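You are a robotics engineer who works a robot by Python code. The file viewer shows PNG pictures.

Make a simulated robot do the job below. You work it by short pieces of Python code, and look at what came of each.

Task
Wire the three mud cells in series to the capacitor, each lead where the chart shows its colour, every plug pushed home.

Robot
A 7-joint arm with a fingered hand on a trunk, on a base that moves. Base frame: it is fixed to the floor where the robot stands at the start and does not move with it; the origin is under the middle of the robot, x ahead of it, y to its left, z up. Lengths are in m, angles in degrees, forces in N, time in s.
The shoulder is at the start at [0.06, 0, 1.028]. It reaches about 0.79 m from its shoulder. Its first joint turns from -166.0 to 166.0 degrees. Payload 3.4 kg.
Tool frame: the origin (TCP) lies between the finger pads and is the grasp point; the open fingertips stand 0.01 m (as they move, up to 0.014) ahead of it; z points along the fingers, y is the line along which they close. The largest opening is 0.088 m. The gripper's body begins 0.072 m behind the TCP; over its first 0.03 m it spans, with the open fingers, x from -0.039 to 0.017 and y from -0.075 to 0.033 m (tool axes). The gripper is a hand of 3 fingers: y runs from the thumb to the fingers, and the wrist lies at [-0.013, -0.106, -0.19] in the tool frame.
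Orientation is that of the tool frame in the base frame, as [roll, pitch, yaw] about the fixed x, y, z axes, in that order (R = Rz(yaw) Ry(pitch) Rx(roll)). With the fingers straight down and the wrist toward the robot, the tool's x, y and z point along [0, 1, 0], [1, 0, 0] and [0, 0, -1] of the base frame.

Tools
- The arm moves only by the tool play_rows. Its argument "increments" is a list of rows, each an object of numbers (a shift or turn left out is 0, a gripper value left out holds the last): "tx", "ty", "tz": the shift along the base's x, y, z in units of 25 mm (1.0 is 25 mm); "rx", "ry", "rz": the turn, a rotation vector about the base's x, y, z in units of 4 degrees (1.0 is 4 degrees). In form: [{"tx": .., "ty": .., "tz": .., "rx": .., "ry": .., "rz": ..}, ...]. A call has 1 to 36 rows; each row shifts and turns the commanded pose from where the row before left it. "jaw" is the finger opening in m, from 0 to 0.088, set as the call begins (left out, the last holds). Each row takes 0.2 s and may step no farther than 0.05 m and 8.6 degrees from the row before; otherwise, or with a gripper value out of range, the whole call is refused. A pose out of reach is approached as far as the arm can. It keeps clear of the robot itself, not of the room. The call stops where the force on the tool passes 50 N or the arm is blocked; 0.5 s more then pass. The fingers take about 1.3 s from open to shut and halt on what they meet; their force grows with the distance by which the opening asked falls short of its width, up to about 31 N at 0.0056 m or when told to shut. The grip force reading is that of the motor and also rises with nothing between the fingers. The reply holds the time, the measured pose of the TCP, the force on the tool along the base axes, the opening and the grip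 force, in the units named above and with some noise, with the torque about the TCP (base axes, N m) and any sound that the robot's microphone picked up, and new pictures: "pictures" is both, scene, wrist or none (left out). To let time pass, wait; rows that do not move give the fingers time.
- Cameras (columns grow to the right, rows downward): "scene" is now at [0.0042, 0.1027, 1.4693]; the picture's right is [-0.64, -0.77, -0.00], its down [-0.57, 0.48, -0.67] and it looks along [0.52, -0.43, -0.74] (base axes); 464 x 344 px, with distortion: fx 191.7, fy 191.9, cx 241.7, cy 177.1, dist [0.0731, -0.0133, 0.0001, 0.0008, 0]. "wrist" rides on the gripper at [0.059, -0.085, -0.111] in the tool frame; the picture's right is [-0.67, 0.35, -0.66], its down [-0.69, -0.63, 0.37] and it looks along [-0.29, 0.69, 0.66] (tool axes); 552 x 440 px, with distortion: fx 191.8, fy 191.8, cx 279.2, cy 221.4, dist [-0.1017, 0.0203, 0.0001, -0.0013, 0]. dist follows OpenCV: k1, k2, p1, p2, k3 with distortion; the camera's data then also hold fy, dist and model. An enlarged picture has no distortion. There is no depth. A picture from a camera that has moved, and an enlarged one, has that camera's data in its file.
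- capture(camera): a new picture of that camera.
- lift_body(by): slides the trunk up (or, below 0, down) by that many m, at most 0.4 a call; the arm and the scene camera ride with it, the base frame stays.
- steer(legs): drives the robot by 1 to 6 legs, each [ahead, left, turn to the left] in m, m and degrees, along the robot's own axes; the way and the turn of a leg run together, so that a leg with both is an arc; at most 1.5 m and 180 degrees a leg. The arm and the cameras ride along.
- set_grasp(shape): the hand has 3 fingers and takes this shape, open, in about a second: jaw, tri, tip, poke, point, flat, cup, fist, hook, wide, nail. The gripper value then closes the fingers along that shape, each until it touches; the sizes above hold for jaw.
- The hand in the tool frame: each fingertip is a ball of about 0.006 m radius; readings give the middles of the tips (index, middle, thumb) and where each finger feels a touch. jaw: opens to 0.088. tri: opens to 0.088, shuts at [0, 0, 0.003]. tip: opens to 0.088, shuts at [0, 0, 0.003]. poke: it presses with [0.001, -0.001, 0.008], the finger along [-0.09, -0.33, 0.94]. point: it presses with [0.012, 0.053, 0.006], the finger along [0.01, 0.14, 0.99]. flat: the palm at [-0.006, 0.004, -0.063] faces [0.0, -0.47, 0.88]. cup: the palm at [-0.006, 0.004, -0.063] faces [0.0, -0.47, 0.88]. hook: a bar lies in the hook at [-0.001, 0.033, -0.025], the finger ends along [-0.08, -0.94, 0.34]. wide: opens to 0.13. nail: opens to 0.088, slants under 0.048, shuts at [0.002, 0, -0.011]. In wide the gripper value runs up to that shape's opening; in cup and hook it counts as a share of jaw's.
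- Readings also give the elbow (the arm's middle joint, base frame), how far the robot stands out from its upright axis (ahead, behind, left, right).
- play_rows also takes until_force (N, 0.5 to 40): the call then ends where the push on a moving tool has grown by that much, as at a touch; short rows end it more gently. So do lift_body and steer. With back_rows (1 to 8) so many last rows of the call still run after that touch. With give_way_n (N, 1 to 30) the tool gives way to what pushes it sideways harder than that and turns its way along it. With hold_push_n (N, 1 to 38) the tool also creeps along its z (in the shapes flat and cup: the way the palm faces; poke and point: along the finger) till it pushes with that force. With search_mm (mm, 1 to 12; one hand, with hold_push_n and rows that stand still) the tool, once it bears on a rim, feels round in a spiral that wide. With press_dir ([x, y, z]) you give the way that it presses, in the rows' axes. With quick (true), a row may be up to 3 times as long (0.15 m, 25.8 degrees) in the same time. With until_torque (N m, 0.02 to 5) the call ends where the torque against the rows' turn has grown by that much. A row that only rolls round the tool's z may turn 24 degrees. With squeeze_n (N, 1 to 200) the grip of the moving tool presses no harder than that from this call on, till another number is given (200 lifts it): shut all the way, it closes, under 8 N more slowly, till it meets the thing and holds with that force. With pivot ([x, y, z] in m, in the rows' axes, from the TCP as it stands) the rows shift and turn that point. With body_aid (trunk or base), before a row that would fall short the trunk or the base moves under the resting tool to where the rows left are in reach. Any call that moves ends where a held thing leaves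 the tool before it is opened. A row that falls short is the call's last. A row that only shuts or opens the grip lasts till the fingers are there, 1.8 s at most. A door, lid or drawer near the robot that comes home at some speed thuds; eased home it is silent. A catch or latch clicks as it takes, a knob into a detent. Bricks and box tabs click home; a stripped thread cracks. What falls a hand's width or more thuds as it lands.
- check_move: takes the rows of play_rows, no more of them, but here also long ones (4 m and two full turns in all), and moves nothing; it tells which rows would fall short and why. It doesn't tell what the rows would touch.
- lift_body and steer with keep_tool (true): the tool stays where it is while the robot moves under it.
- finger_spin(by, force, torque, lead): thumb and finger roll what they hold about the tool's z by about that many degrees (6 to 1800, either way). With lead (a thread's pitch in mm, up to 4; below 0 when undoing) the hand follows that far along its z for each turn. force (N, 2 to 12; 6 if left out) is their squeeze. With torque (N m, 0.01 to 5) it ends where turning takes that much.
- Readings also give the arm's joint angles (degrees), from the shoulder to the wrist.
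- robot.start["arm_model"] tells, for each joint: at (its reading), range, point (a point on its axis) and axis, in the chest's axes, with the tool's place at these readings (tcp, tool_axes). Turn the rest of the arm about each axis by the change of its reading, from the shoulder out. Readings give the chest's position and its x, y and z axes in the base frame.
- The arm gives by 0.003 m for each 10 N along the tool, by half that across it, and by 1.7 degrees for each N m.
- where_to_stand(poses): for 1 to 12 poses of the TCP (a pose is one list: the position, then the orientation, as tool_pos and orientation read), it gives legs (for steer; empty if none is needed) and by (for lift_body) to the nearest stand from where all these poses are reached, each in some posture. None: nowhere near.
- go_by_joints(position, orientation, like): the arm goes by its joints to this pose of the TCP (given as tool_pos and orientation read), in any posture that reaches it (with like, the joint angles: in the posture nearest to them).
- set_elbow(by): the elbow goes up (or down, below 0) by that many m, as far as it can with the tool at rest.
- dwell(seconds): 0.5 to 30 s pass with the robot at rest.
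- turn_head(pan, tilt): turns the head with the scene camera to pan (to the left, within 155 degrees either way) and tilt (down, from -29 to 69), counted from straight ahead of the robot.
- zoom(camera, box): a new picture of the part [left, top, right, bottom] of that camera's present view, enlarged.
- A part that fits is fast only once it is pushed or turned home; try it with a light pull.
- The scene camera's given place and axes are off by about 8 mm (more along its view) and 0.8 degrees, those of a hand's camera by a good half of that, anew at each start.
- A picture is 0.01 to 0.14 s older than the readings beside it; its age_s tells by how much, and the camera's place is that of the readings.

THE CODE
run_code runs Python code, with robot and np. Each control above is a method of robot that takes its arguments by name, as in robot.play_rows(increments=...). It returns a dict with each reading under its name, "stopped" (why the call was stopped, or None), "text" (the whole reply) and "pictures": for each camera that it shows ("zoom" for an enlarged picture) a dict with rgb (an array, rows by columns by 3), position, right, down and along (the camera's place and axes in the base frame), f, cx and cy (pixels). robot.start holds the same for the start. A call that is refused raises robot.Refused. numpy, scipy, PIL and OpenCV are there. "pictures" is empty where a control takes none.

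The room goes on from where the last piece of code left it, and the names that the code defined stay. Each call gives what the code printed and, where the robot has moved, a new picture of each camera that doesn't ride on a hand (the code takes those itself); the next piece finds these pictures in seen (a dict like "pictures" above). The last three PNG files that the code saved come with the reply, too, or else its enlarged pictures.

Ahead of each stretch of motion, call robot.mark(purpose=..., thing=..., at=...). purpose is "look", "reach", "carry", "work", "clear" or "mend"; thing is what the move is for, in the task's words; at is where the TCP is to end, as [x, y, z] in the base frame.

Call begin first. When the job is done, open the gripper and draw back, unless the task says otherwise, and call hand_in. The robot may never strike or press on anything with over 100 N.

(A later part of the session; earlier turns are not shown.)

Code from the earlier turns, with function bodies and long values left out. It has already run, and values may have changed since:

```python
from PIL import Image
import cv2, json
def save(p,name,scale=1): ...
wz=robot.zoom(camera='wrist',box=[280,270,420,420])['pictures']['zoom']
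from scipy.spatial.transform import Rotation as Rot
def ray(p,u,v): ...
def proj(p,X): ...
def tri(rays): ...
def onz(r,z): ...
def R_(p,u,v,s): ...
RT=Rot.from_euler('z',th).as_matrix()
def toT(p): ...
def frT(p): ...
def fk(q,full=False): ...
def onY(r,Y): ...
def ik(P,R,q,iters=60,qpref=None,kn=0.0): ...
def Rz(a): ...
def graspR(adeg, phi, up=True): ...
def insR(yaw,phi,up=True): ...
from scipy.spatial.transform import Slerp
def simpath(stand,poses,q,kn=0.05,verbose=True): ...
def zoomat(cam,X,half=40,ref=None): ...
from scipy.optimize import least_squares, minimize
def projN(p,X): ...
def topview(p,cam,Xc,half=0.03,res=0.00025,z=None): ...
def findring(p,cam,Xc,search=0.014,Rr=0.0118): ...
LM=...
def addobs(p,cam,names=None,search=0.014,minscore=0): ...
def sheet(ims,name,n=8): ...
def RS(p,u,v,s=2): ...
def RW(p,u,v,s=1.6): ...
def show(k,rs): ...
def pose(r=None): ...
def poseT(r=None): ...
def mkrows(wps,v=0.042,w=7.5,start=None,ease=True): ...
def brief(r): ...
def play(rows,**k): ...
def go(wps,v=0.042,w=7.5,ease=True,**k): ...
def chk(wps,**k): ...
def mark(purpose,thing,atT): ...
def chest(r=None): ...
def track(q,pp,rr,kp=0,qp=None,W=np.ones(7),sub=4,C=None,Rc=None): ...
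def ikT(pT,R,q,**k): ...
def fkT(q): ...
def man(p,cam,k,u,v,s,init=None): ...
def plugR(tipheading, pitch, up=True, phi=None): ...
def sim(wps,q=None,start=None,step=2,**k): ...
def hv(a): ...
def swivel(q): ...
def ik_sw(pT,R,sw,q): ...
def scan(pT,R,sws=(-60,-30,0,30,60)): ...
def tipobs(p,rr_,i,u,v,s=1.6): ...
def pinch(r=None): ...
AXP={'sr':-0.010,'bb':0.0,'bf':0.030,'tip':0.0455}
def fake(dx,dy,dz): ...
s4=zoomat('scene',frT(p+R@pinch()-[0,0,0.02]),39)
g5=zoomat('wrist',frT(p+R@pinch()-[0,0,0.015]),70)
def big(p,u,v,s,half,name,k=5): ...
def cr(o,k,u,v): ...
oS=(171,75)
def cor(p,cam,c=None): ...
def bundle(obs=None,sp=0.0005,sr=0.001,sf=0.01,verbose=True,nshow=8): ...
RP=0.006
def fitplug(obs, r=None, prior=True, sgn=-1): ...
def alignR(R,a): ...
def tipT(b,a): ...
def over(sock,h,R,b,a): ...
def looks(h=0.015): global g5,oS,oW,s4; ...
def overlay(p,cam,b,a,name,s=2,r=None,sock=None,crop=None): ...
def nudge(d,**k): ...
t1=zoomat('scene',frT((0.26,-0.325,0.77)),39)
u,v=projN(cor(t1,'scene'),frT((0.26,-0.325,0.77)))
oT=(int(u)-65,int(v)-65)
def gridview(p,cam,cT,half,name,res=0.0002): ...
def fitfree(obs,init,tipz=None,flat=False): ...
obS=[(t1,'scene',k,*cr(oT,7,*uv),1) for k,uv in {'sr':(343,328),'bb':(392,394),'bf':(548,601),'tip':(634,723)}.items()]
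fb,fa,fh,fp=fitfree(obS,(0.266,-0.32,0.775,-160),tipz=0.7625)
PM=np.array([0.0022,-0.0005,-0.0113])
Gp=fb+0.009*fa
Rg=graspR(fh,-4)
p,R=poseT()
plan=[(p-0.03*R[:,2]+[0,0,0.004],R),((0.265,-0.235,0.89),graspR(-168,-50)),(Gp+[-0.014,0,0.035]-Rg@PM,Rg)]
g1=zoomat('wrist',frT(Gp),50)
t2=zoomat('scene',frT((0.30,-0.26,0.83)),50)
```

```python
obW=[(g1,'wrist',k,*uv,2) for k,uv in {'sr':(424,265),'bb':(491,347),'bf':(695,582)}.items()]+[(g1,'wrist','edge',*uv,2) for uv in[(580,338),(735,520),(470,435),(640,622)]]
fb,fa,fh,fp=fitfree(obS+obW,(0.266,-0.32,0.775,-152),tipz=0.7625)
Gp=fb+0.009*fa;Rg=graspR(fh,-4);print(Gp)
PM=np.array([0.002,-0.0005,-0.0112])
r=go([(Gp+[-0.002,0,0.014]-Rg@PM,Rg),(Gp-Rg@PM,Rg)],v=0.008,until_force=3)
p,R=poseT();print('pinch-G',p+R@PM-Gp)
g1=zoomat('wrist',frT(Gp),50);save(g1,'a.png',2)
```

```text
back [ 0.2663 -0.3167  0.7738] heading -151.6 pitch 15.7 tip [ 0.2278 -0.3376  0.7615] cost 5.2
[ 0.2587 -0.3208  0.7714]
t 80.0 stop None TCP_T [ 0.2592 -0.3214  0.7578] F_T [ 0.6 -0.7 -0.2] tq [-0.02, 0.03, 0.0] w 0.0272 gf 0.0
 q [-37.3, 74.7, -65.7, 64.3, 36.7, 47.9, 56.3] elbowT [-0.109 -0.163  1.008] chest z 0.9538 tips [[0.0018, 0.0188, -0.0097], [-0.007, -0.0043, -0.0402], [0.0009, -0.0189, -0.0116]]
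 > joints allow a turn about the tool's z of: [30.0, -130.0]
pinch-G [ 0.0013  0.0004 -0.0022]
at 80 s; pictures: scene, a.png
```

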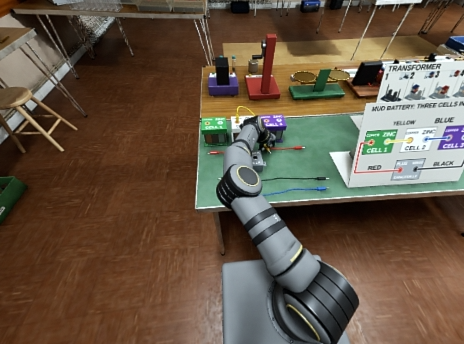

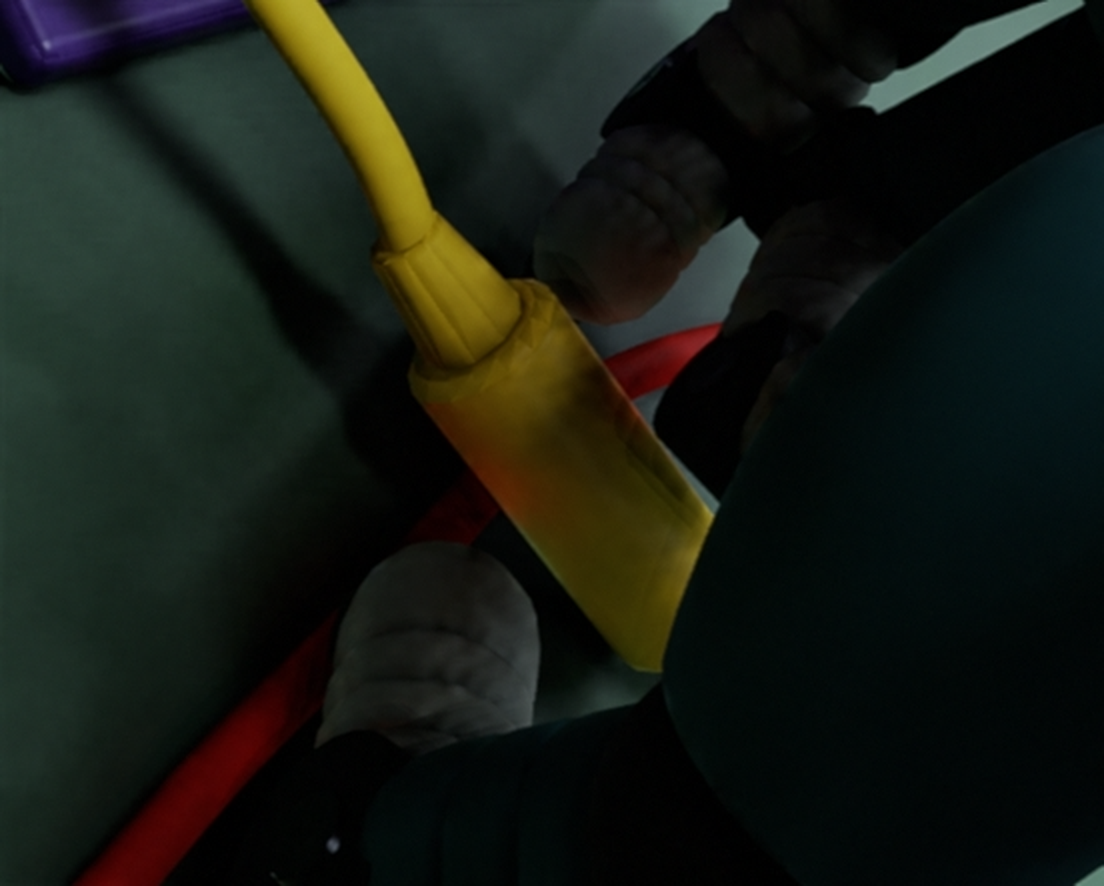

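```python
cs=[robot.capture(camera='wrist') for i in range(4)]
for c in cs:print(c.get('t'),c.get('tool_pos'),c.get('orientation'),c['pictures']['wrist']['position'])
ob=[(g1,'wrist',k,*uv,2) for k,uv in {'sr':(407,236),'bb':(480,330)}.items()]+[(g1,'wrist','edge',*uv,2) for uv in[(580,330),(710,510),(440,430),(625,657)]]
b_,a_=fitplug(ob,prior=False)
print(projN(cor(g1,'wrist'),frT(fb))*2,projN(cor(g1,'wrist'),frT(fb-0.01*fa))*2)
```

```text
None None None [ 0.608  -0.3108  0.873 ]
None None None [ 0.608  -0.3108  0.873 ]
None None None [ 0.608  -0.3108  0.873 ]
None None None [ 0.608  -0.3108  0.873 ]
back [ 0.0101 -0.0029 -0.0178] axis [-0.9398  0.1212  0.3195] phi 18.8 side 7.0 pinch from back 0.0108 off [0.0014 0.0015 0.0037] cost 1.9 | axis_T [-0.7491 -0.5398 -0.3841] tip_T [ 0.2315 -0.3392  0.7587]
[469.3629 324.3138] [391.3206 221.5564]
at 80 s; pictures: none, as the robot has not moved
```

```python
r=play([nudge([-0.0005,0,0.0015])])
r=play([{}],jaw=0.0,squeeze_n=8)
g1=zoomat('wrist',frT(Gp),50);save(g1,'a.png',2)
```

```text
t 80.5 stop None TCP_T [ 0.2593 -0.3224  0.76  ] F_T [ 0.7  0.4 -0.1] tq [-0.01, 0.01, -0.02] w 0.0272 gf 0.1
 q [-37.3, 74.6, -65.8, 64.3, 36.6, 48.0, 56.2] elbowT [-0.109 -0.163  1.008] chest z 0.9538 tips [[0.0018, 0.0188, -0.0097], [-0.007, -0.0043, -0.0402], [0.0009, -0.0189, -0.0116]]
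 > joints allow a turn about the tool's z of: [30.0, -130.0]
t 82.4 stop None TCP_T [ 0.2593 -0.3223  0.7605] F_T [0.7 1.  1.2] tq [0.0, 0.0, -0.02] w 0.0059 gf 8.2
 q [-37.3, 74.5, -65.8, 64.3, 36.6, 48.1, 56.2] elbowT [-0.109 -0.161  1.011] chest z 0.9538 tips [[0.0026, 0.0077, -0.0103], [-0.0074, -0.0028, -0.0464], [0.0018, -0.0128, -0.0116]]
 > mean force: [0.14, 0.04, 0.02]
 > touch: [[0.0037, 0.0034, -0.01], -, [0.002, -0.0075, -0.0118]]
 > joints allow a turn about the tool's z of: [30.0, -130.0]
at 82 s; pictures: scene, a.png
```

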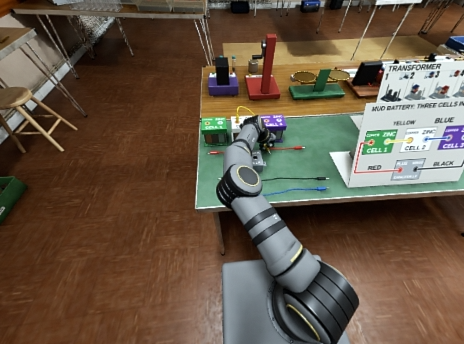

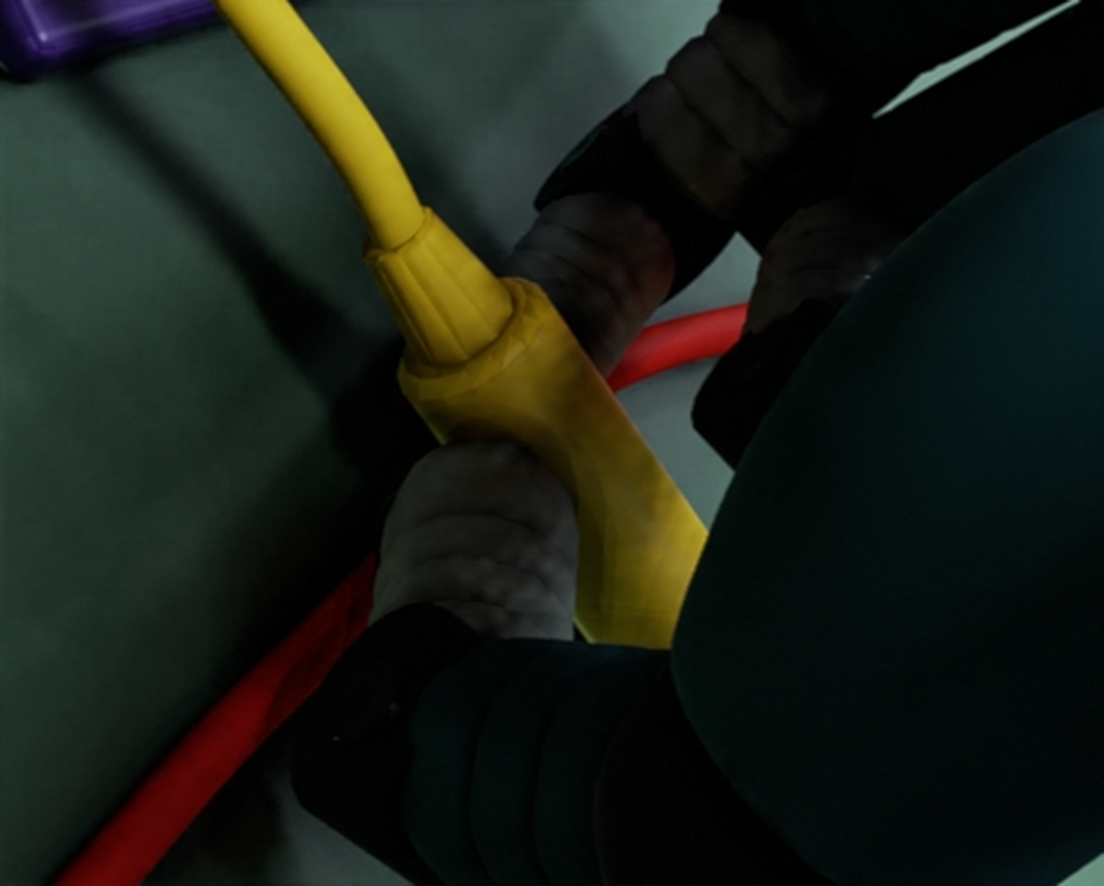

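```python
pm=pinch();S=toT(LM['c1zn']);Ri=insR(10,12)
def W(pp,R):return (np.array(pp,float)-R@pm,R)
plan=[W((0.25,-0.318,0.80),graspR(fh,-6)),W((0.24,-0.28,0.89),graspR(-158,-35)),W((0.27,-0.18,0.935),graspR(-166,-65)),W(S+[-0.003,0,0.05],Ri)]
rows,_,_=mkrows(plan,v=0.035);c=robot.check_move(increments=rows);print(c['text']);sim(plan,step=4,v=0.035)
if c['text'].startswith('every'):
    mark('carry','yellow lead, second plug to cell 1 zinc',S+[0.011,0,0.02])
    r=play(rows,jaw=0.0,squeeze_n=200)
    looks();t2=zoomat('scene',frT((0.30,-0.2,0.86)),50);save(t2,'c.png',2)
```

```text
every row is in reach
fingertips at the last pose, as now bent (base frame): [[0.712, -0.253, 0.906], [0.677, -0.236, 0.904], [0.714, -0.233, 0.906]]
0 [-39  72 -66  68  37  47  55] tcp [ 0.25 -0.32  0.77] err 0 el [-0.11 -0.16  1.02] wr [ 0.18 -0.24  0.96]
4 [-53  57 -71  88  42  33  56] tcp [ 0.25 -0.3   0.86] err 0 el [-0.17 -0.13  1.09] wr [ 0.12 -0.24  1.03]
8 [-70  61 -80  99  53  16  76] tcp [ 0.26 -0.23  0.91] err 0 el [-0.22 -0.08  1.07] wr [ 0.07 -0.18  1.02]
12 [-68  96 -98  77  56  26 122] tcp [ 0.31 -0.15  0.92] err 0 el [-0.2  -0.06  0.93] wr [ 0.11 -0.08  0.96]
14 [ -58  105 -108   60   52   34  143] tcp [ 0.35 -0.12  0.9 ] err 0 el [-0.17 -0.09  0.9 ] wr [ 0.14 -0.05  0.93]
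t 86.2 stop None TCP_T [ 0.3436 -0.1228  0.9021] F_T [ 0.  -0.1  0.3] tq [0.01, -0.02, -0.01] w 0.0037 gf 31.0
 q [-57.8, 104.4, -108.2, 59.7, 52.1, 34.1, 142.7] elbowT [-0.169 -0.092  0.899] chest z 0.9547 tips [[0.0033, 0.0062, -0.0097], [-0.007, -0.0016, -0.0488], [0.002, -0.0101, -0.0134]]
 > touch: [[0.0033, 0.0043, -0.0112], -, [0.0023, -0.0067, -0.0116]]
 > joints allow a turn about the tool's z of: [360.0, -30.0]
b.png origin 146 90 k 7
at 86 s; pictures: scene, a.png, b.png, c.png
```

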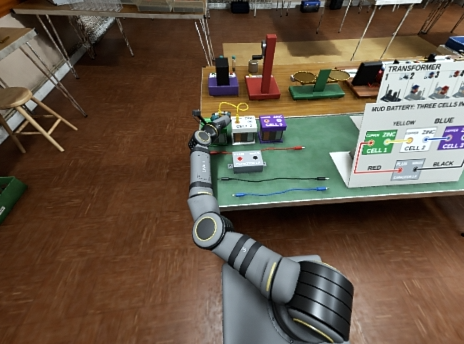

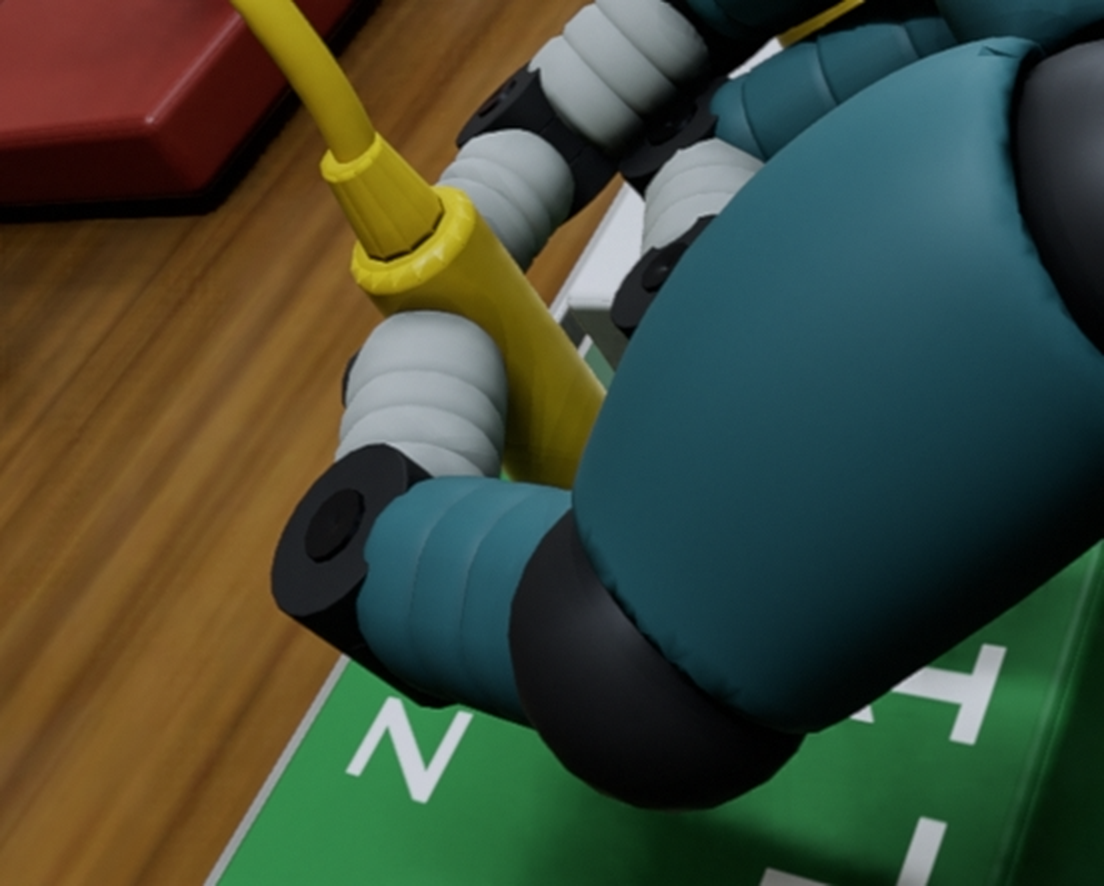

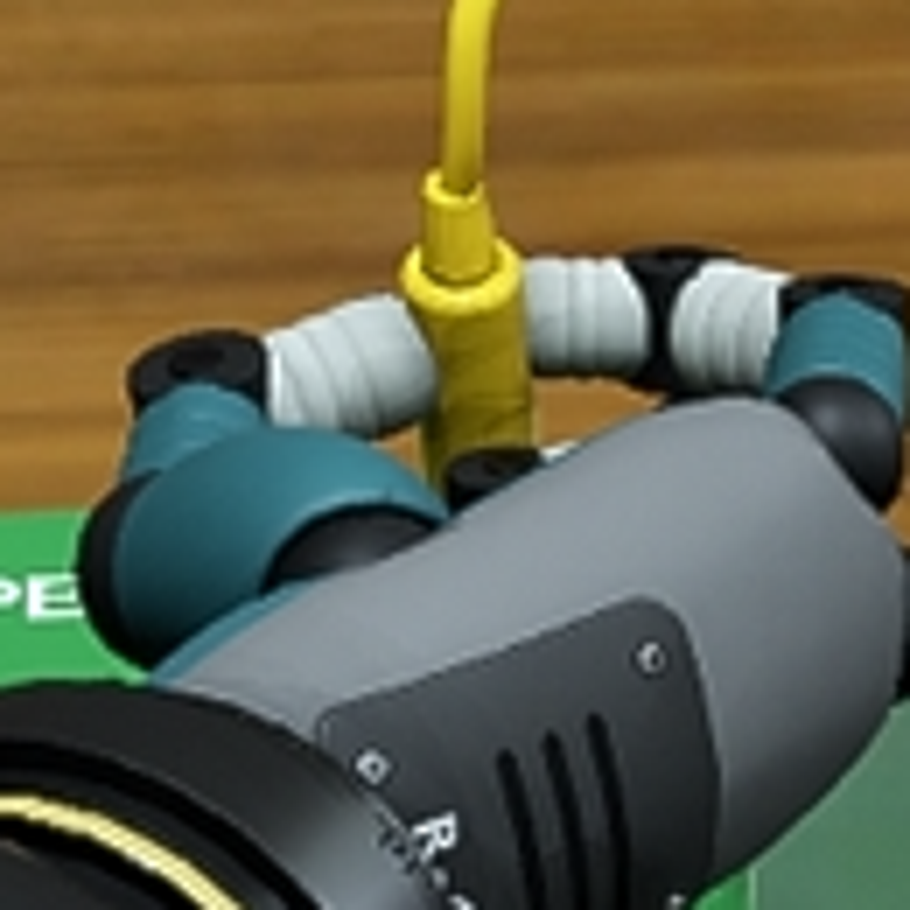

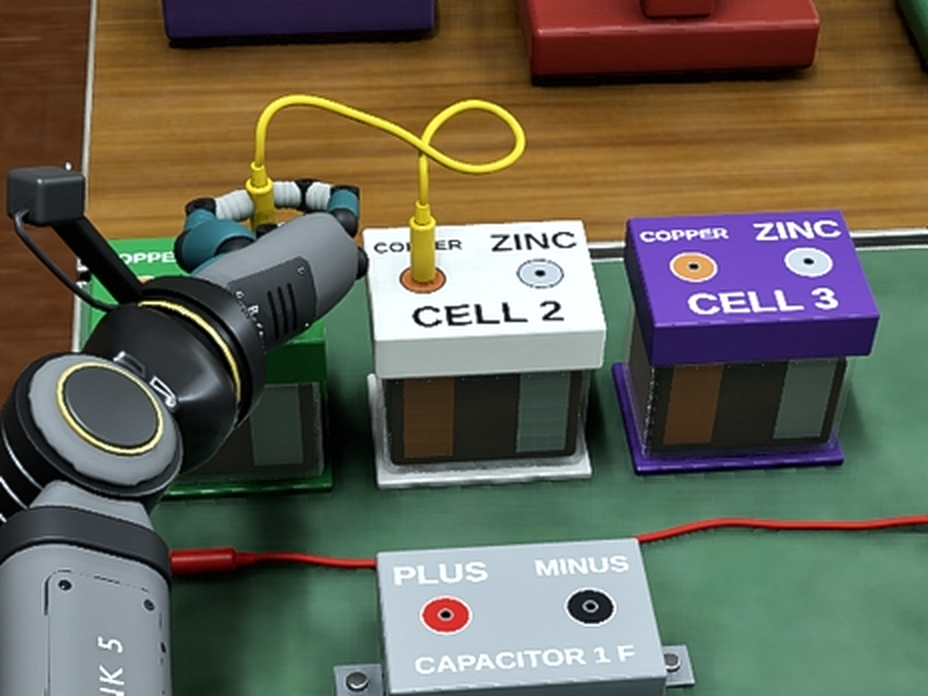

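```python
ob=[(g5,'wrist','sr',349,158,2),(g5,'wrist','bb',413,238,2)]+[(g5,'wrist','edge',*uv,2) for uv in[(490,225),(550,311),(605,391),(378,304),(507,474)]]
ob+=[(s4,'scene','sr',*cr(oS,7,453,187),1),(s4,'scene','bb',*cr(oS,7,461,274),1),(s4,'scene','ax',*cr(oS,7,478,435),1)]
b_,a_=fitplug(ob);print(S);overlay(g5,'wrist',b_,a_,'a.png',sock='c1zn')
```

```text
back [ 0.0087 -0.0015 -0.0129] axis [-0.9718  0.0196  0.2352] phi 13.6 side 1.1 pinch from back 0.0062 off [-0.     -0.0006 -0.0001] cost 3.5 | axis_T [ 0.0261 -0.0172 -0.9995] tip_T [ 0.3339 -0.1239  0.8679]
[ 0.3378 -0.1225  0.8561]
at 86 s; pictures: a.png
```

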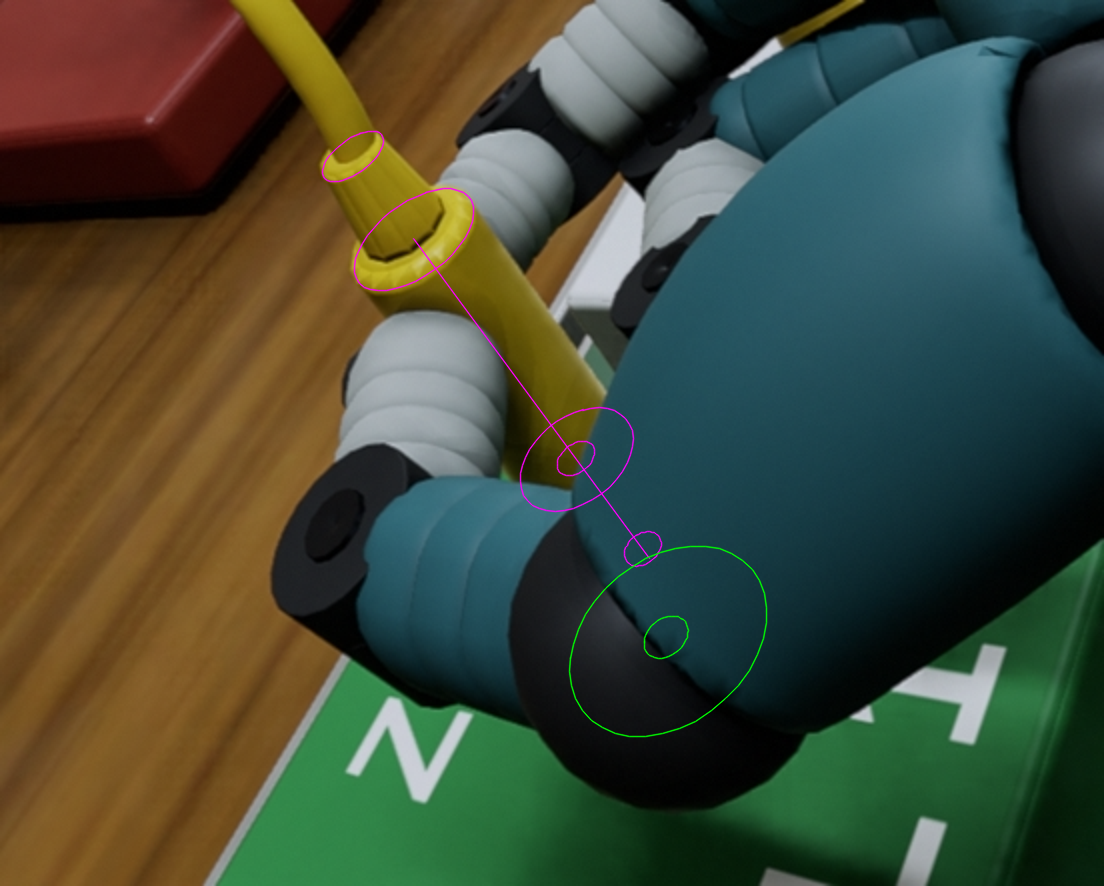

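```python
def tiperr(sock):
    p,R=poseT();e=p+R@tipT(b_,a_)-toT(LM[sock]);print('tip-socket',e);return e
p,R=poseT();Ri=alignR(R,a_)
mark('work','yellow plug into cell 1 zinc',over('c1zn',-0.0155,Ri,b_,a_))
r=go([(over('c1zn',0.004,Ri,b_,a_),Ri),(over('c1zn',-0.007,Ri,b_,a_),Ri)],v=0.002,w=2.5,ease=False,until_force=3)
tiperr('c1zn');looks();overlay(g5,'wrist',b_,a_,'a.png',sock='c1zn')
```

```text
t 88.9 stop None TCP_T [ 0.3496 -0.1218  0.8828] F_T [0.3 0.5 1.9] tq [-0.01, 0.01, 0.01] w 0.0037 gf 30.5
 q [-55.6, 104.8, -108.0, 55.8, 51.7, 35.3, 144.7] elbowT [-0.163 -0.099  0.896] chest z 0.9547 tips [[0.0033, 0.0062, -0.0097], [-0.007, -0.0016, -0.0488], [0.002, -0.0101, -0.0134]]
 > touch: [[0.0027, 0.0042, -0.0117], -, [0.0021, -0.0066, -0.012]]
 > joints allow a turn about the tool's z of: [360.0, -30.0]
tip-socket [ 0.0012 -0.     -0.0073]
b.png origin 146 90 k 7
at 89 s; pictures: scene, b.png, a.png
```

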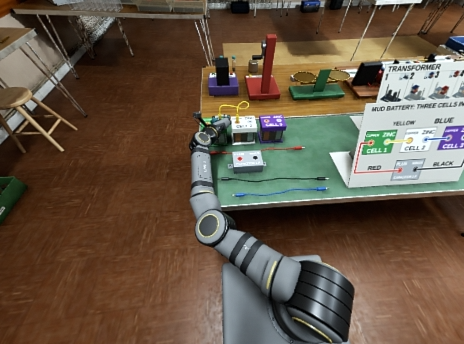

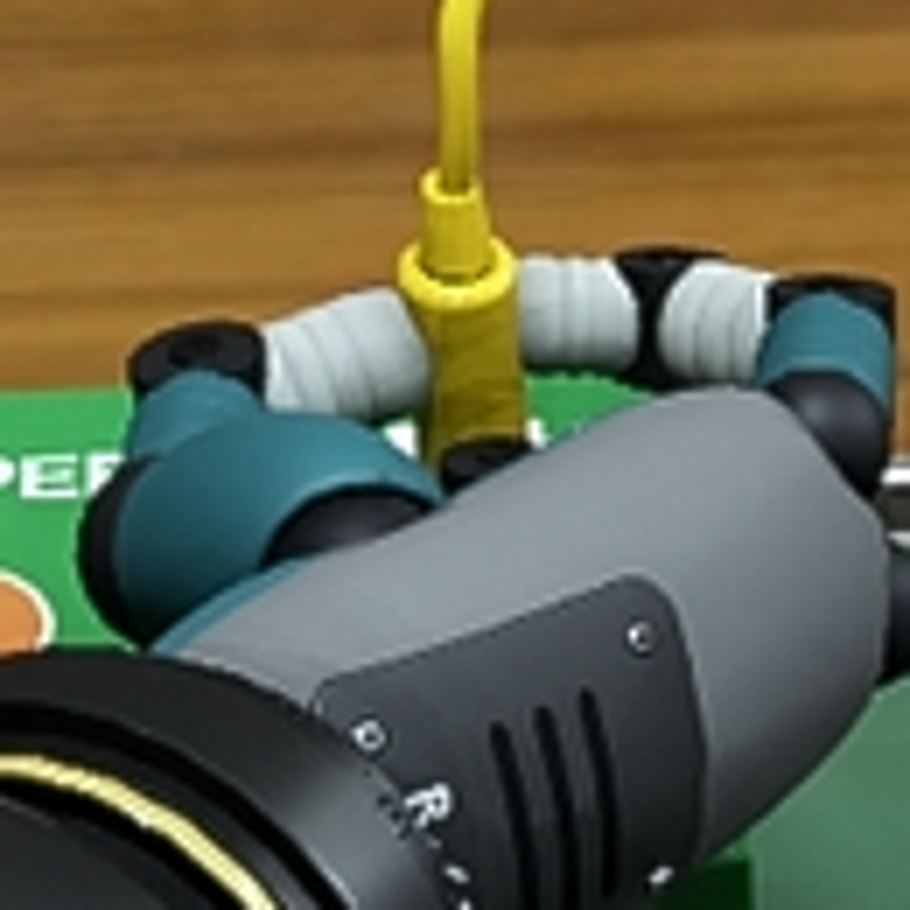

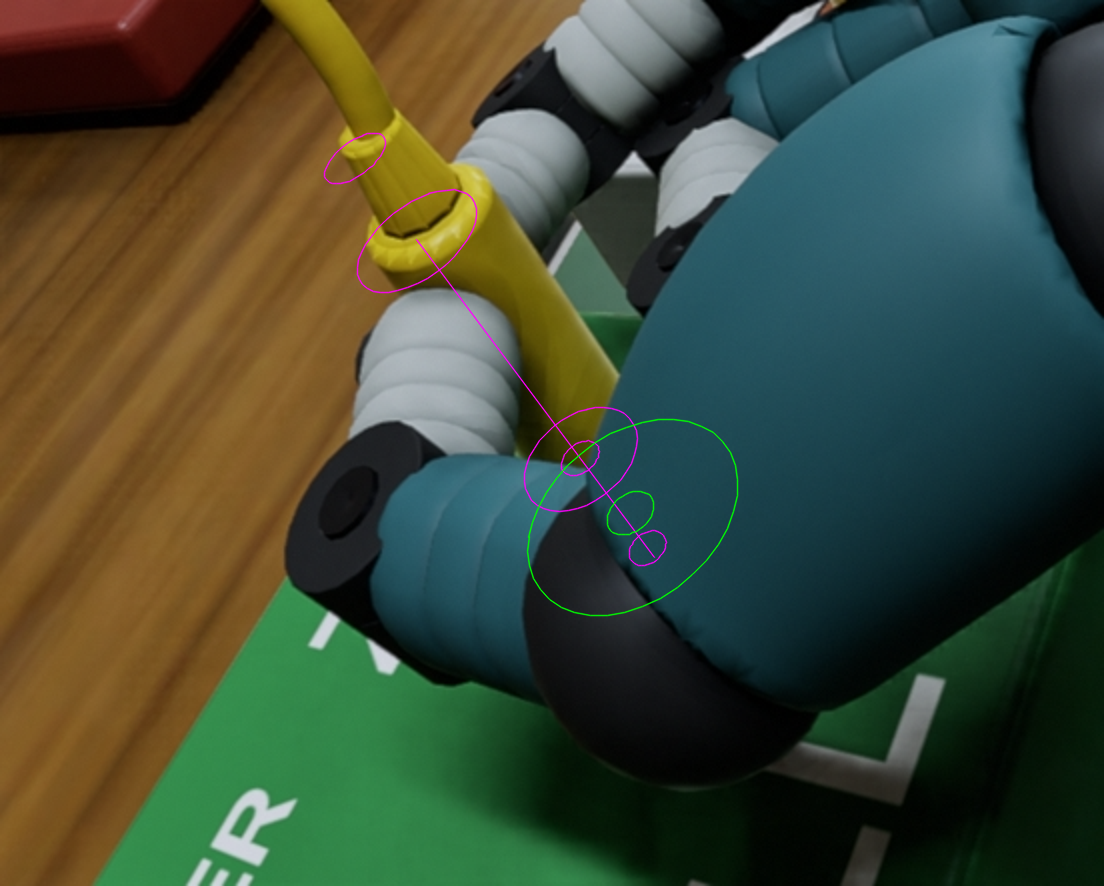

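```python
CAMT=[]
def camtool(p,r=None):
    P,R=pose(r);M=np.c_[p['right'],p['down'],p['along']];c=R.T@(p['position']-P);CAMT.append((c,R.T@M));return c
print(camtool(g5),CAMT[-1][1],camtool(robot.start['pictures'].get('wrist',wz),robot.start))
r=play([nudge([0,0,-0.0015])]*10,until_force=11);tiperr('c1zn')
looks()
```

```text
[ 0.0584 -0.0843 -0.1121] [[-0.6698 -0.6867 -0.2824]
 [ 0.3509 -0.6279  0.6946]
 [-0.6544  0.3662  0.6616]] [ 0.0588 -0.0841 -0.1112]
t 91.7 stop stopped in row 10: the force on the tool changed by as much as was asked; the commanded pose now lies on the row's line, as far along as the tool got TCP_T [ 0.3502 -0.1233  0.8736] F_T [ 0.3 -0.8  3.9] tq [0.0, 0.05, -0.03] w 0.0039 gf 30.7
 q [-55.3, 105.7, -107.8, 55.3, 51.2, 35.1, 146.0] elbowT [-0.16  -0.101  0.892] chest z 0.9546 tips [[0.0026, 0.0061, -0.0116], [-0.007, -0.0016, -0.0488], [0.0031, -0.0116, -0.0115]]
 > touch: [[0.0027, 0.0039, -0.0104], -, [0.0029, -0.0076, -0.0118]]
 > joints allow a turn about the tool's z of: [360.0, -30.0]
 > stopped in row 10: the force on the tool changed by as much as was asked; the commanded pose now lies on the row's line, as far along as the tool got
tip-socket [ 0.0018 -0.0016 -0.0165]
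b.png origin 146 90 k 7
at 92 s; pictures: scene, a.png, b.png
```

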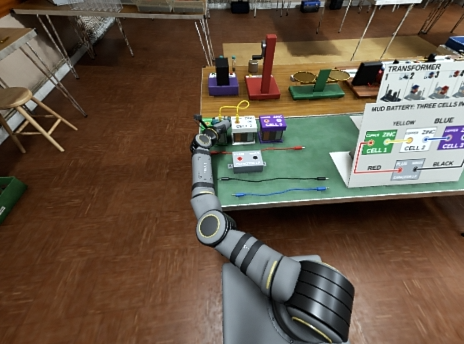

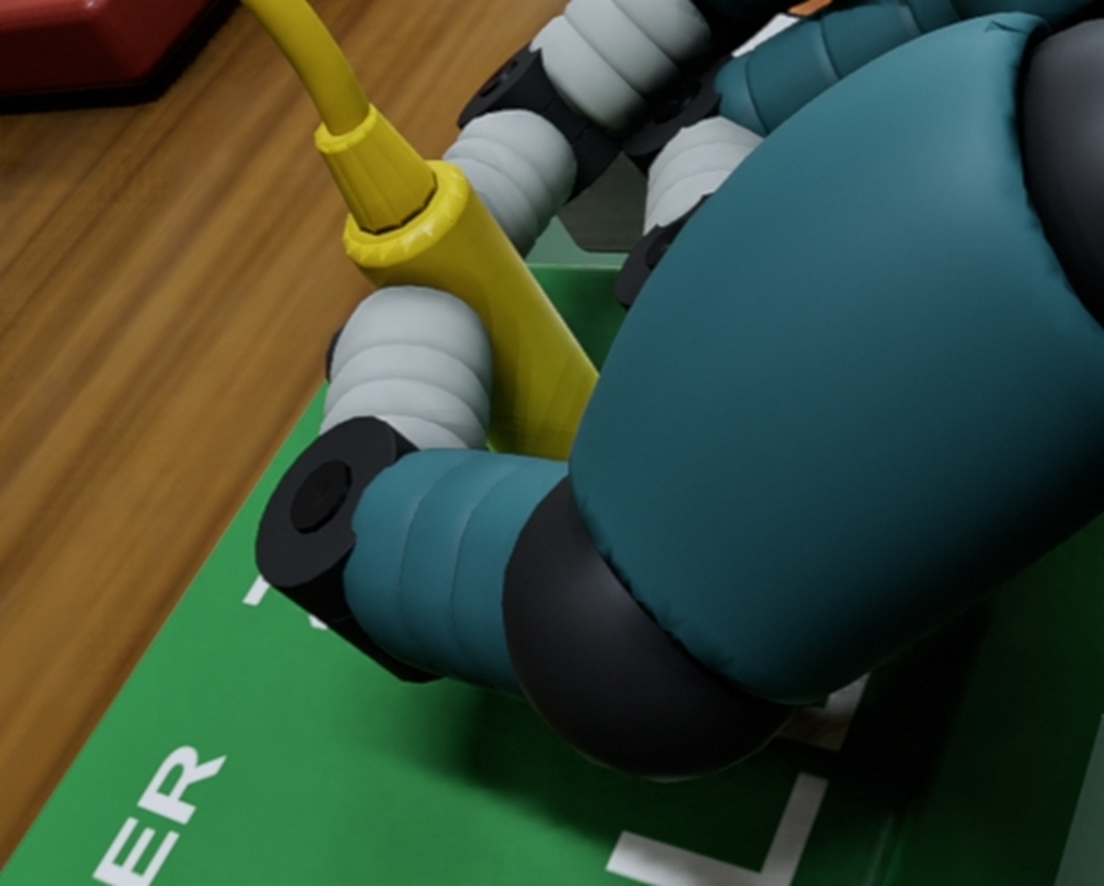

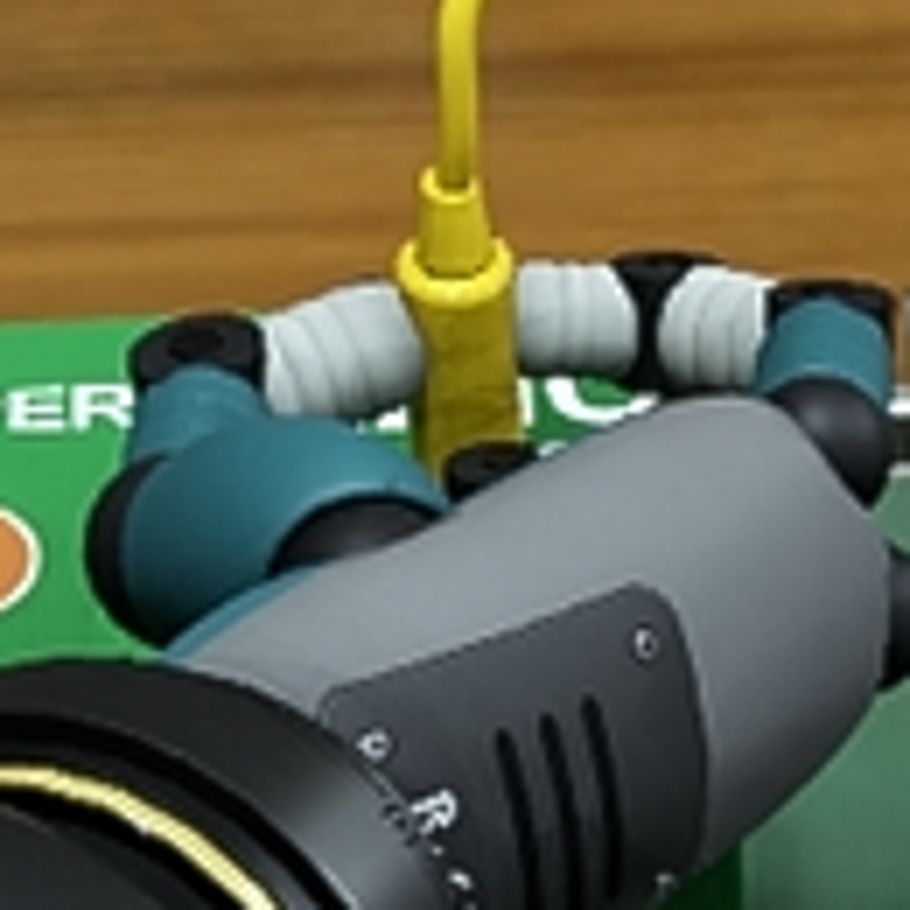

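```python
r=play([nudge([0,0,-0.001])]*6+[{},{}],until_force=18);tiperr('c1zn')
```

```text
t 93.4 stop None TCP_T [ 0.3495 -0.1233  0.8702] F_T [ 2.1 -0.6 10. ] tq [0.01, 0.1, 0.01] w 0.0039 gf 31.1
 q [-55.4, 106.3, -107.9, 55.2, 51.0, 35.0, 146.7] elbowT [-0.164 -0.102  0.894] chest z 0.9553 tips [[0.0026, 0.0061, -0.0116], [-0.007, -0.0016, -0.0488], [0.0031, -0.0116, -0.0115]]
 > mean force: [1.87, -2.22, 8.91]
 > touch: [[0.0033, 0.004, -0.0113], -, [0.0044, -0.0076, -0.0125]]
 > joints allow a turn about the tool's z of: [360.0, -30.0]
 > heard: snap
tip-socket [ 0.0011 -0.0016 -0.0199]
at 93 s; pictures: scene
```

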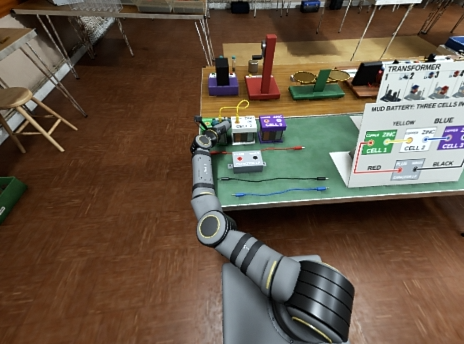

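```python
r=play([nudge([0,0.0001,0.0013])]*5+[{},{}]);tiperr('c1zn')
t1=zoomat('scene',frT((0.04,-0.33,0.766)),75);gv=gridview(t1,'scene',(0.05,-0.33,0.766),0.24,'a.png',res=0.0005)
def scan(pT,R,sws=(-110,-90,-60,-30,0,30)):
    for sw in sws:
        for q5 in (90,-90,180,0):
            q,c=ik_sw(np.array(pT,float),R,sw,np.array([sw*0.5,70,sw,90,q5,50,0.]))
            if c<1e-4 and q[3]>14:break
        if q[5]<0:q[4]=(q[4]+360)%360-180;q[5]*=-1;q[6]=(q[6]+360)%360-180
        print('  ',sw,np.round(q).astype(int),'c',round(c,3),'el',np.round(fkT(q)[2][3],2),'wr',np.round(fkT(q)[2][5],2))
for n,(p_,R_2) in {'blueL':((0.02,-0.18,0.757),graspR(90,20,False)),'c3cu -30':((0.345,-0.33,0.88),insR(-30,20,False)),'c3cu -10':((0.345,-0.33,0.88),insR(-10,20,False)),'c1cu -25':((0.345,-0.07,0.88),insR(-25,20,False))}.items():print(n);scan(p_,R_2)
```

```text
t 94.9 stop None TCP_T [ 0.3505 -0.1217  0.8717] F_T [ 0.7 -2.6 -2.5] tq [0.0, -0.01, 0.01] w 0.0039 gf 31.3
 q [-55.4, 105.8, -107.8, 55.2, 51.0, 35.1, 146.5] elbowT [-0.161 -0.102  0.894] chest z 0.9538 tips [[0.0026, 0.0061, -0.0116], [-0.007, -0.0016, -0.0488], [0.0023, -0.0112, -0.0122]]
 > mean force: [-0.5, -2.36, -1.65]
 > touch: [[0.0022, 0.004, -0.0114], -, [0.0023, -0.0075, -0.0126]]
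 > joints allow a turn about the tool's z of: [360.0, -30.0]
tip-socket [ 0.0021  0.0001 -0.0184]
blueL
   -110 [-92 110 -87 144 144  91 -38] c 0.0 el [-0.3  -0.04  0.86] wr [-0.09 -0.26  0.93]
   -90 [-91  91 -85 144 136  80 -51] c 0.0 el [-0.3  -0.03  0.95] wr [-0.09 -0.26  0.93]
   -60 [-87  61 -80 144 127  60 -70] c 0.0 el [-0.28 -0.06  1.07] wr [-0.09 -0.26  0.93]
   -30 [-76  32 -68 144 126  39 -90] c 0.0 el [-0.26 -0.15  1.17] wr [-0.09 -0.26  0.93]
   0 [  -7   12    0  144  145   19 -128] c 0.0 el [-0.24 -0.28  1.2 ] wr [-0.09 -0.26  0.93]
   30 [  60   32   68  144 -147   19  145] c 0.0 el [-0.23 -0.4   1.17] wr [-0.09 -0.26  0.93]
c3cu -30
   -110 [ -38  104 -105   83  168   57 -141] c 0.0 el [-0.11 -0.16  0.9 ] wr [ 0.14 -0.33  0.96]
   -90 [ -40   90  -90   83  160   53 -155] c 0.0 el [-0.11 -0.15  0.96] wr [ 0.14 -0.33  0.96]
   -60 [ -36   69  -68   83  150   46 -177] c 0.0 el [-0.11 -0.17  1.04] wr [ 0.14 -0.33  0.96]
   -30 [-22  51 -40  83 144  36 160] c 0.0 el [-0.12 -0.23  1.1 ] wr [ 0.14 -0.33  0.96]
   0 [  5  44   0  83 146  25 130] c 0.0 el [-0.13 -0.31  1.12] wr [ 0.14 -0.33  0.96]
   30 [ 33  52  40  83 167  17  82] c 0.0 el [-0.13 -0.39  1.1 ] wr [ 0.14 -0.33  0.96]
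c3cu -10
   -110 [ -25  102 -106   73  178   78 -152] c 0.0 el [-0.08 -0.21  0.91] wr [ 0.16 -0.4   0.96]
   -90 [ -27   90  -90   73  163   76 -163] c 0.0 el [-0.08 -0.2   0.96] wr [ 0.16 -0.4   0.96]
   -60 [ -23   71  -66   73  143   69 -179] c 0.0 el [-0.09 -0.22  1.03] wr [ 0.16 -0.4   0.96]
   -30 [-10  56 -37  73 123  57 169] c 0.0 el [-0.1  -0.27  1.08] wr [ 0.16 -0.4   0.96]
   0 [ 13  49   0  73 104  42 160] c 0.0 el [-0.12 -0.34  1.1 ] wr [ 0.16 -0.4   0.96]
   30 [ 36  56  37  74  79  25 159] c 0.0 el [-0.13 -0.41  1.08] wr [ 0.16 -0.4   0.96]
c1cu -25
   -110 [ -58  102 -106   68  145   33 -117] c 0.0 el [-0.17 -0.09  0.91] wr [ 0.14 -0.09  0.96]
   -90 [ -60   90  -90   68  142   27 -133] c 0.0 el [-0.17 -0.08  0.96] wr [ 0.14 -0.09  0.96]
   -60 [ -56   72  -65   68  147   18 -166] c 0.0 el [-0.16 -0.1   1.02] wr [ 0.14 -0.09  0.96]
   -30 [-44  58 -36  68 177  12 136] c 0.0 el [-0.15 -0.14  1.07] wr [ 0.14 -0.09  0.96]
   0 [ -23   52    0   68 -149   17   75] c 0.0 el [-0.12 -0.2   1.09] wr [ 0.14 -0.09  0.96]
   30 [  -2   58   36   68 -142   26   40] c 0.0 el [-0.1  -0.26  1.07] wr [ 0.14 -0.09  0.96]
at 95 s; pictures: scene, a.png
```

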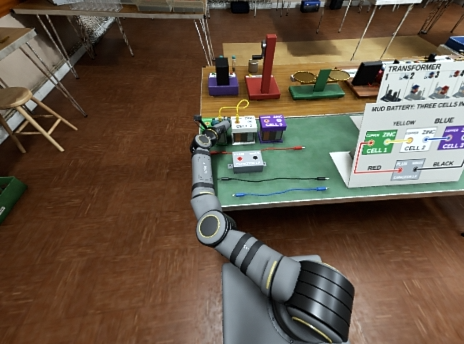

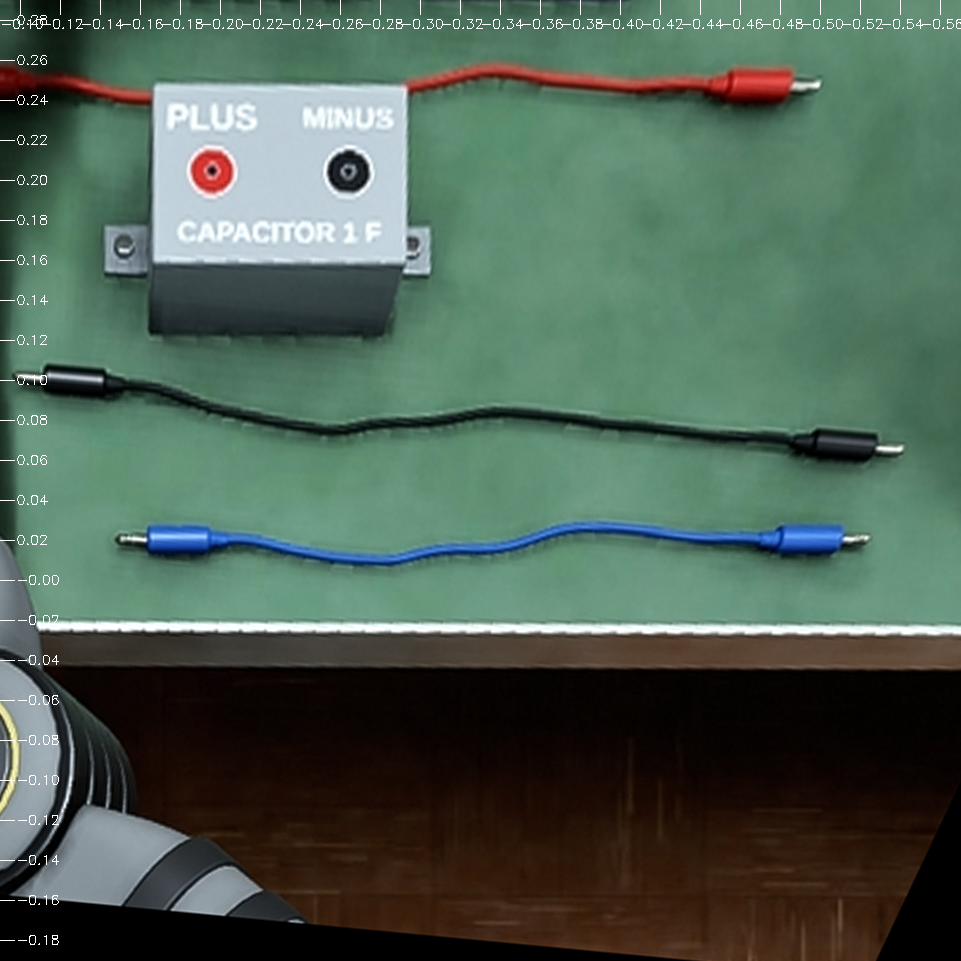

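```python
PM=np.array([0.002,-0.0005,-0.0112]);pm=PM
fb=np.array([0.0205,-0.1945,0.766]);fh=90;fa=hv(fh);Gp=fb+0.009*fa;Rg=graspR(fh,27,False)
p,R=poseT();Rmid=Slerp([0,1],Rot.from_matrix([R,Rg]))(0.5).as_matrix()
plan=[(p-0.035*R[:,2]+[0,0,0.006],R),W((0.16,-0.14,0.885),Rmid),W(Gp+[0,-0.008,0.03],Rg)]
q1=sim(plan,step=3);chk(plan+[W(Gp,Rg)])
S=toT(LM['c3cu']);Ri=insR(-50,25,False)
plan2=[W(Gp+[0.005,-0.01,0.05],Rg),W((0.10,-0.27,0.88),graspR(105,-5,False)),W((0.22,-0.33,0.915),graspR(122,-45,False)),W(S+[0,0,0.047],Ri)]
sim(plan2,q=q1,start=W(Gp,Rg),step=3)
```

```text
0 [ -60  105 -105   63   53   33  142] tcp [ 0.34 -0.12  0.88] err 0 el [-0.18 -0.09  0.89] wr [ 0.13 -0.05  0.91]
3 [-80  95 -90  93  58  15 116] tcp [ 0.26 -0.13  0.89] err 0 el [-0.25 -0.04  0.93] wr [ 0.06 -0.08  0.93]
6 [-81  51 -66 116  30 -19  91] tcp [ 0.21 -0.13  0.88] err 0 el [-0.26 -0.09  1.11] wr [-0.   -0.14  0.95]
9 [-76  25 -62 130  -6 -25  83] tcp [ 0.15 -0.14  0.87] err 0 el [-0.27 -0.17  1.18] wr [-0.04 -0.19  0.97]
12 [-67  12 -58 138 -35 -25  82] tcp [ 0.08 -0.16  0.84] err 0 el [-0.27 -0.23  1.2 ] wr [-0.06 -0.24  0.97]
15 [-58  13 -57 144 -61 -32  86] tcp [ 0.03 -0.19  0.79] err 0 el [-0.26 -0.24  1.2 ] wr [-0.08 -0.28  0.95]
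16 [-57  14 -57 144 -64 -34  86] tcp [ 0.02 -0.19  0.79] err 0 el [-0.26 -0.24  1.2 ] wr [-0.08 -0.29  0.95]
20 every row is in reach
fingertips at the last pose, as now bent (base frame): [[0.404, -0.185, 0.767], [0.386, -0.207, 0.796], [0.387, -0.18, 0.768]]
0 [-57  20 -55 144 -58 -37  84] tcp [ 0.02 -0.18  0.77] err 0 el [-0.25 -0.22  1.19] wr [-0.08 -0.28  0.93]
3 [-58   2 -61 138 -98 -21 109] tcp [ 0.04 -0.21  0.83] err 0 el [-0.29 -0.28  1.21] wr [-0.06 -0.3   1.  ]
6 [ -60    7  -64  124 -133  -22  128] tcp [ 0.09 -0.26  0.86] err 0 el [-0.28 -0.26  1.21] wr [-0.01 -0.3   1.05]
9 [ -59   16  -65  114 -142  -21  121] tcp [ 0.13 -0.3   0.89] err 0 el [-0.26 -0.23  1.2 ] wr [ 0.02 -0.29  1.07]
12 [ -47   21  -54  108 -140  -13  107] tcp [ 0.19 -0.33  0.9 ] err 0 el [-0.23 -0.23  1.19] wr [ 0.05 -0.29  1.07]
15 [ -25   29  -29   97 -140    2   92] tcp [ 0.26 -0.34  0.91] err 0 el [-0.19 -0.24  1.17] wr [ 0.09 -0.28  1.03]
18 [ -15   44  -19   78 -148   10   91] tcp [ 0.34 -0.33  0.9 ] err 0 el [-0.13 -0.25  1.12] wr [ 0.16 -0.27  0.99]
at 95 s; pictures: scene
```

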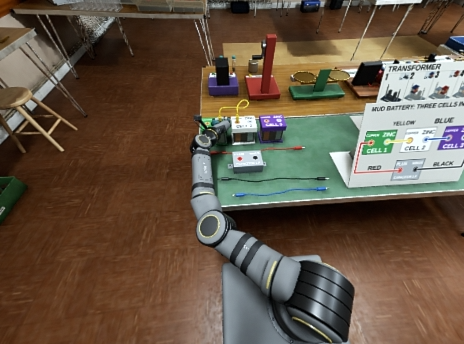

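```python
plan=[(p-0.035*R[:,2]+[0,0,0.008],R),W((0.22,-0.11,0.875),plugR(-168,45,phi=15)),W((0.11,-0.13,0.85),plugR(-130,5,phi=5)),W(Gp+[0,-0.008,0.03],Rg)]
q1=sim(plan,step=3);chk(plan+[W(Gp,Rg)])
sim(plan2,q=q1,start=W(Gp,Rg),step=3)
```

```text
0 [ -60  105 -105   63   53   33  142] tcp [ 0.34 -0.12  0.88] err 0 el [-0.18 -0.09  0.89] wr [ 0.13 -0.05  0.91]
3 [-74  98 -97  81  55  32 126] tcp [ 0.28 -0.12  0.88] err 0 el [-0.23 -0.05  0.92] wr [ 0.09 -0.05  0.94]
6 [-74  86 -93  77  50  48 108] tcp [ 0.25 -0.11  0.87] err 0 el [-0.23 -0.05  0.97] wr [ 0.09 -0.04  0.99]
9 [-70  78 -89  70  44  65  91] tcp [ 0.21 -0.11  0.86] err 0 el [-0.21 -0.06  1.01] wr [ 0.1  -0.03  1.03]
12 [-75  73 -86  77  39  66  69] tcp [ 0.16 -0.12  0.85] err 0 el [-0.23 -0.06  1.03] wr [ 0.08 -0.03  1.03]
15 [-86  65 -84  96  38  53  47] tcp [ 0.12 -0.13  0.84] err 0 el [-0.28 -0.05  1.06] wr [ 0.03 -0.06  1.03]
18 [-95  47 -82 118  44  31  24] tcp [ 0.08 -0.14  0.83] err 0 el [-0.31 -0.09  1.13] wr [-0.02 -0.13  1.02]
21 [-28   5 -13 138  42  -1  -9] tcp [ 0.04 -0.17  0.8 ] err 0 el [-0.28 -0.27  1.21] wr [-0.07 -0.22  0.98]
24 [ 70  24  71 144 -23 -10  25] tcp [ 0.02 -0.19  0.79] err 0 el [-0.26 -0.39  1.19] wr [-0.09 -0.29  0.95]
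26 every row is in reach
fingertips at the last pose, as now bent (base frame): [[0.404, -0.185, 0.767], [0.387, -0.207, 0.797], [0.388, -0.18, 0.768]]
0 [ 59  24  62 144 -22 -14  25] tcp [ 0.02 -0.18  0.77] err 0 el [-0.24 -0.38  1.19] wr [-0.08 -0.28  0.93]
3 [ 88  25  91 138 -30   6  27] tcp [ 0.04 -0.21  0.83] err 0 el [-0.29 -0.4   1.19] wr [-0.06 -0.3   1.  ]
6 [ 80  22  85 124 -38  20  18] tcp [ 0.09 -0.26  0.86] err 0 el [-0.28 -0.38  1.19] wr [-0.01 -0.3   1.05]
9 [ 64  20  71 114 -52  25  13] tcp [ 0.13 -0.3   0.89] err 0 el [-0.26 -0.36  1.2 ] wr [ 0.02 -0.29  1.07]
12 [ 50  22  57 108 -74  24  17] tcp [ 0.19 -0.33  0.9 ] err 0 el [-0.23 -0.36  1.19] wr [ 0.05 -0.29  1.07]
15 [  35   34   46   97 -109   27   32] tcp [ 0.26 -0.34  0.91] err 0 el [-0.18 -0.36  1.16] wr [ 0.09 -0.28  1.03]
18 [  25   51   42   78 -129   29   33] tcp [ 0.34 -0.33  0.9 ] err 0 el [-0.12 -0.36  1.1 ] wr [ 0.16 -0.28  0.99]
at 95 s; pictures: scene
```

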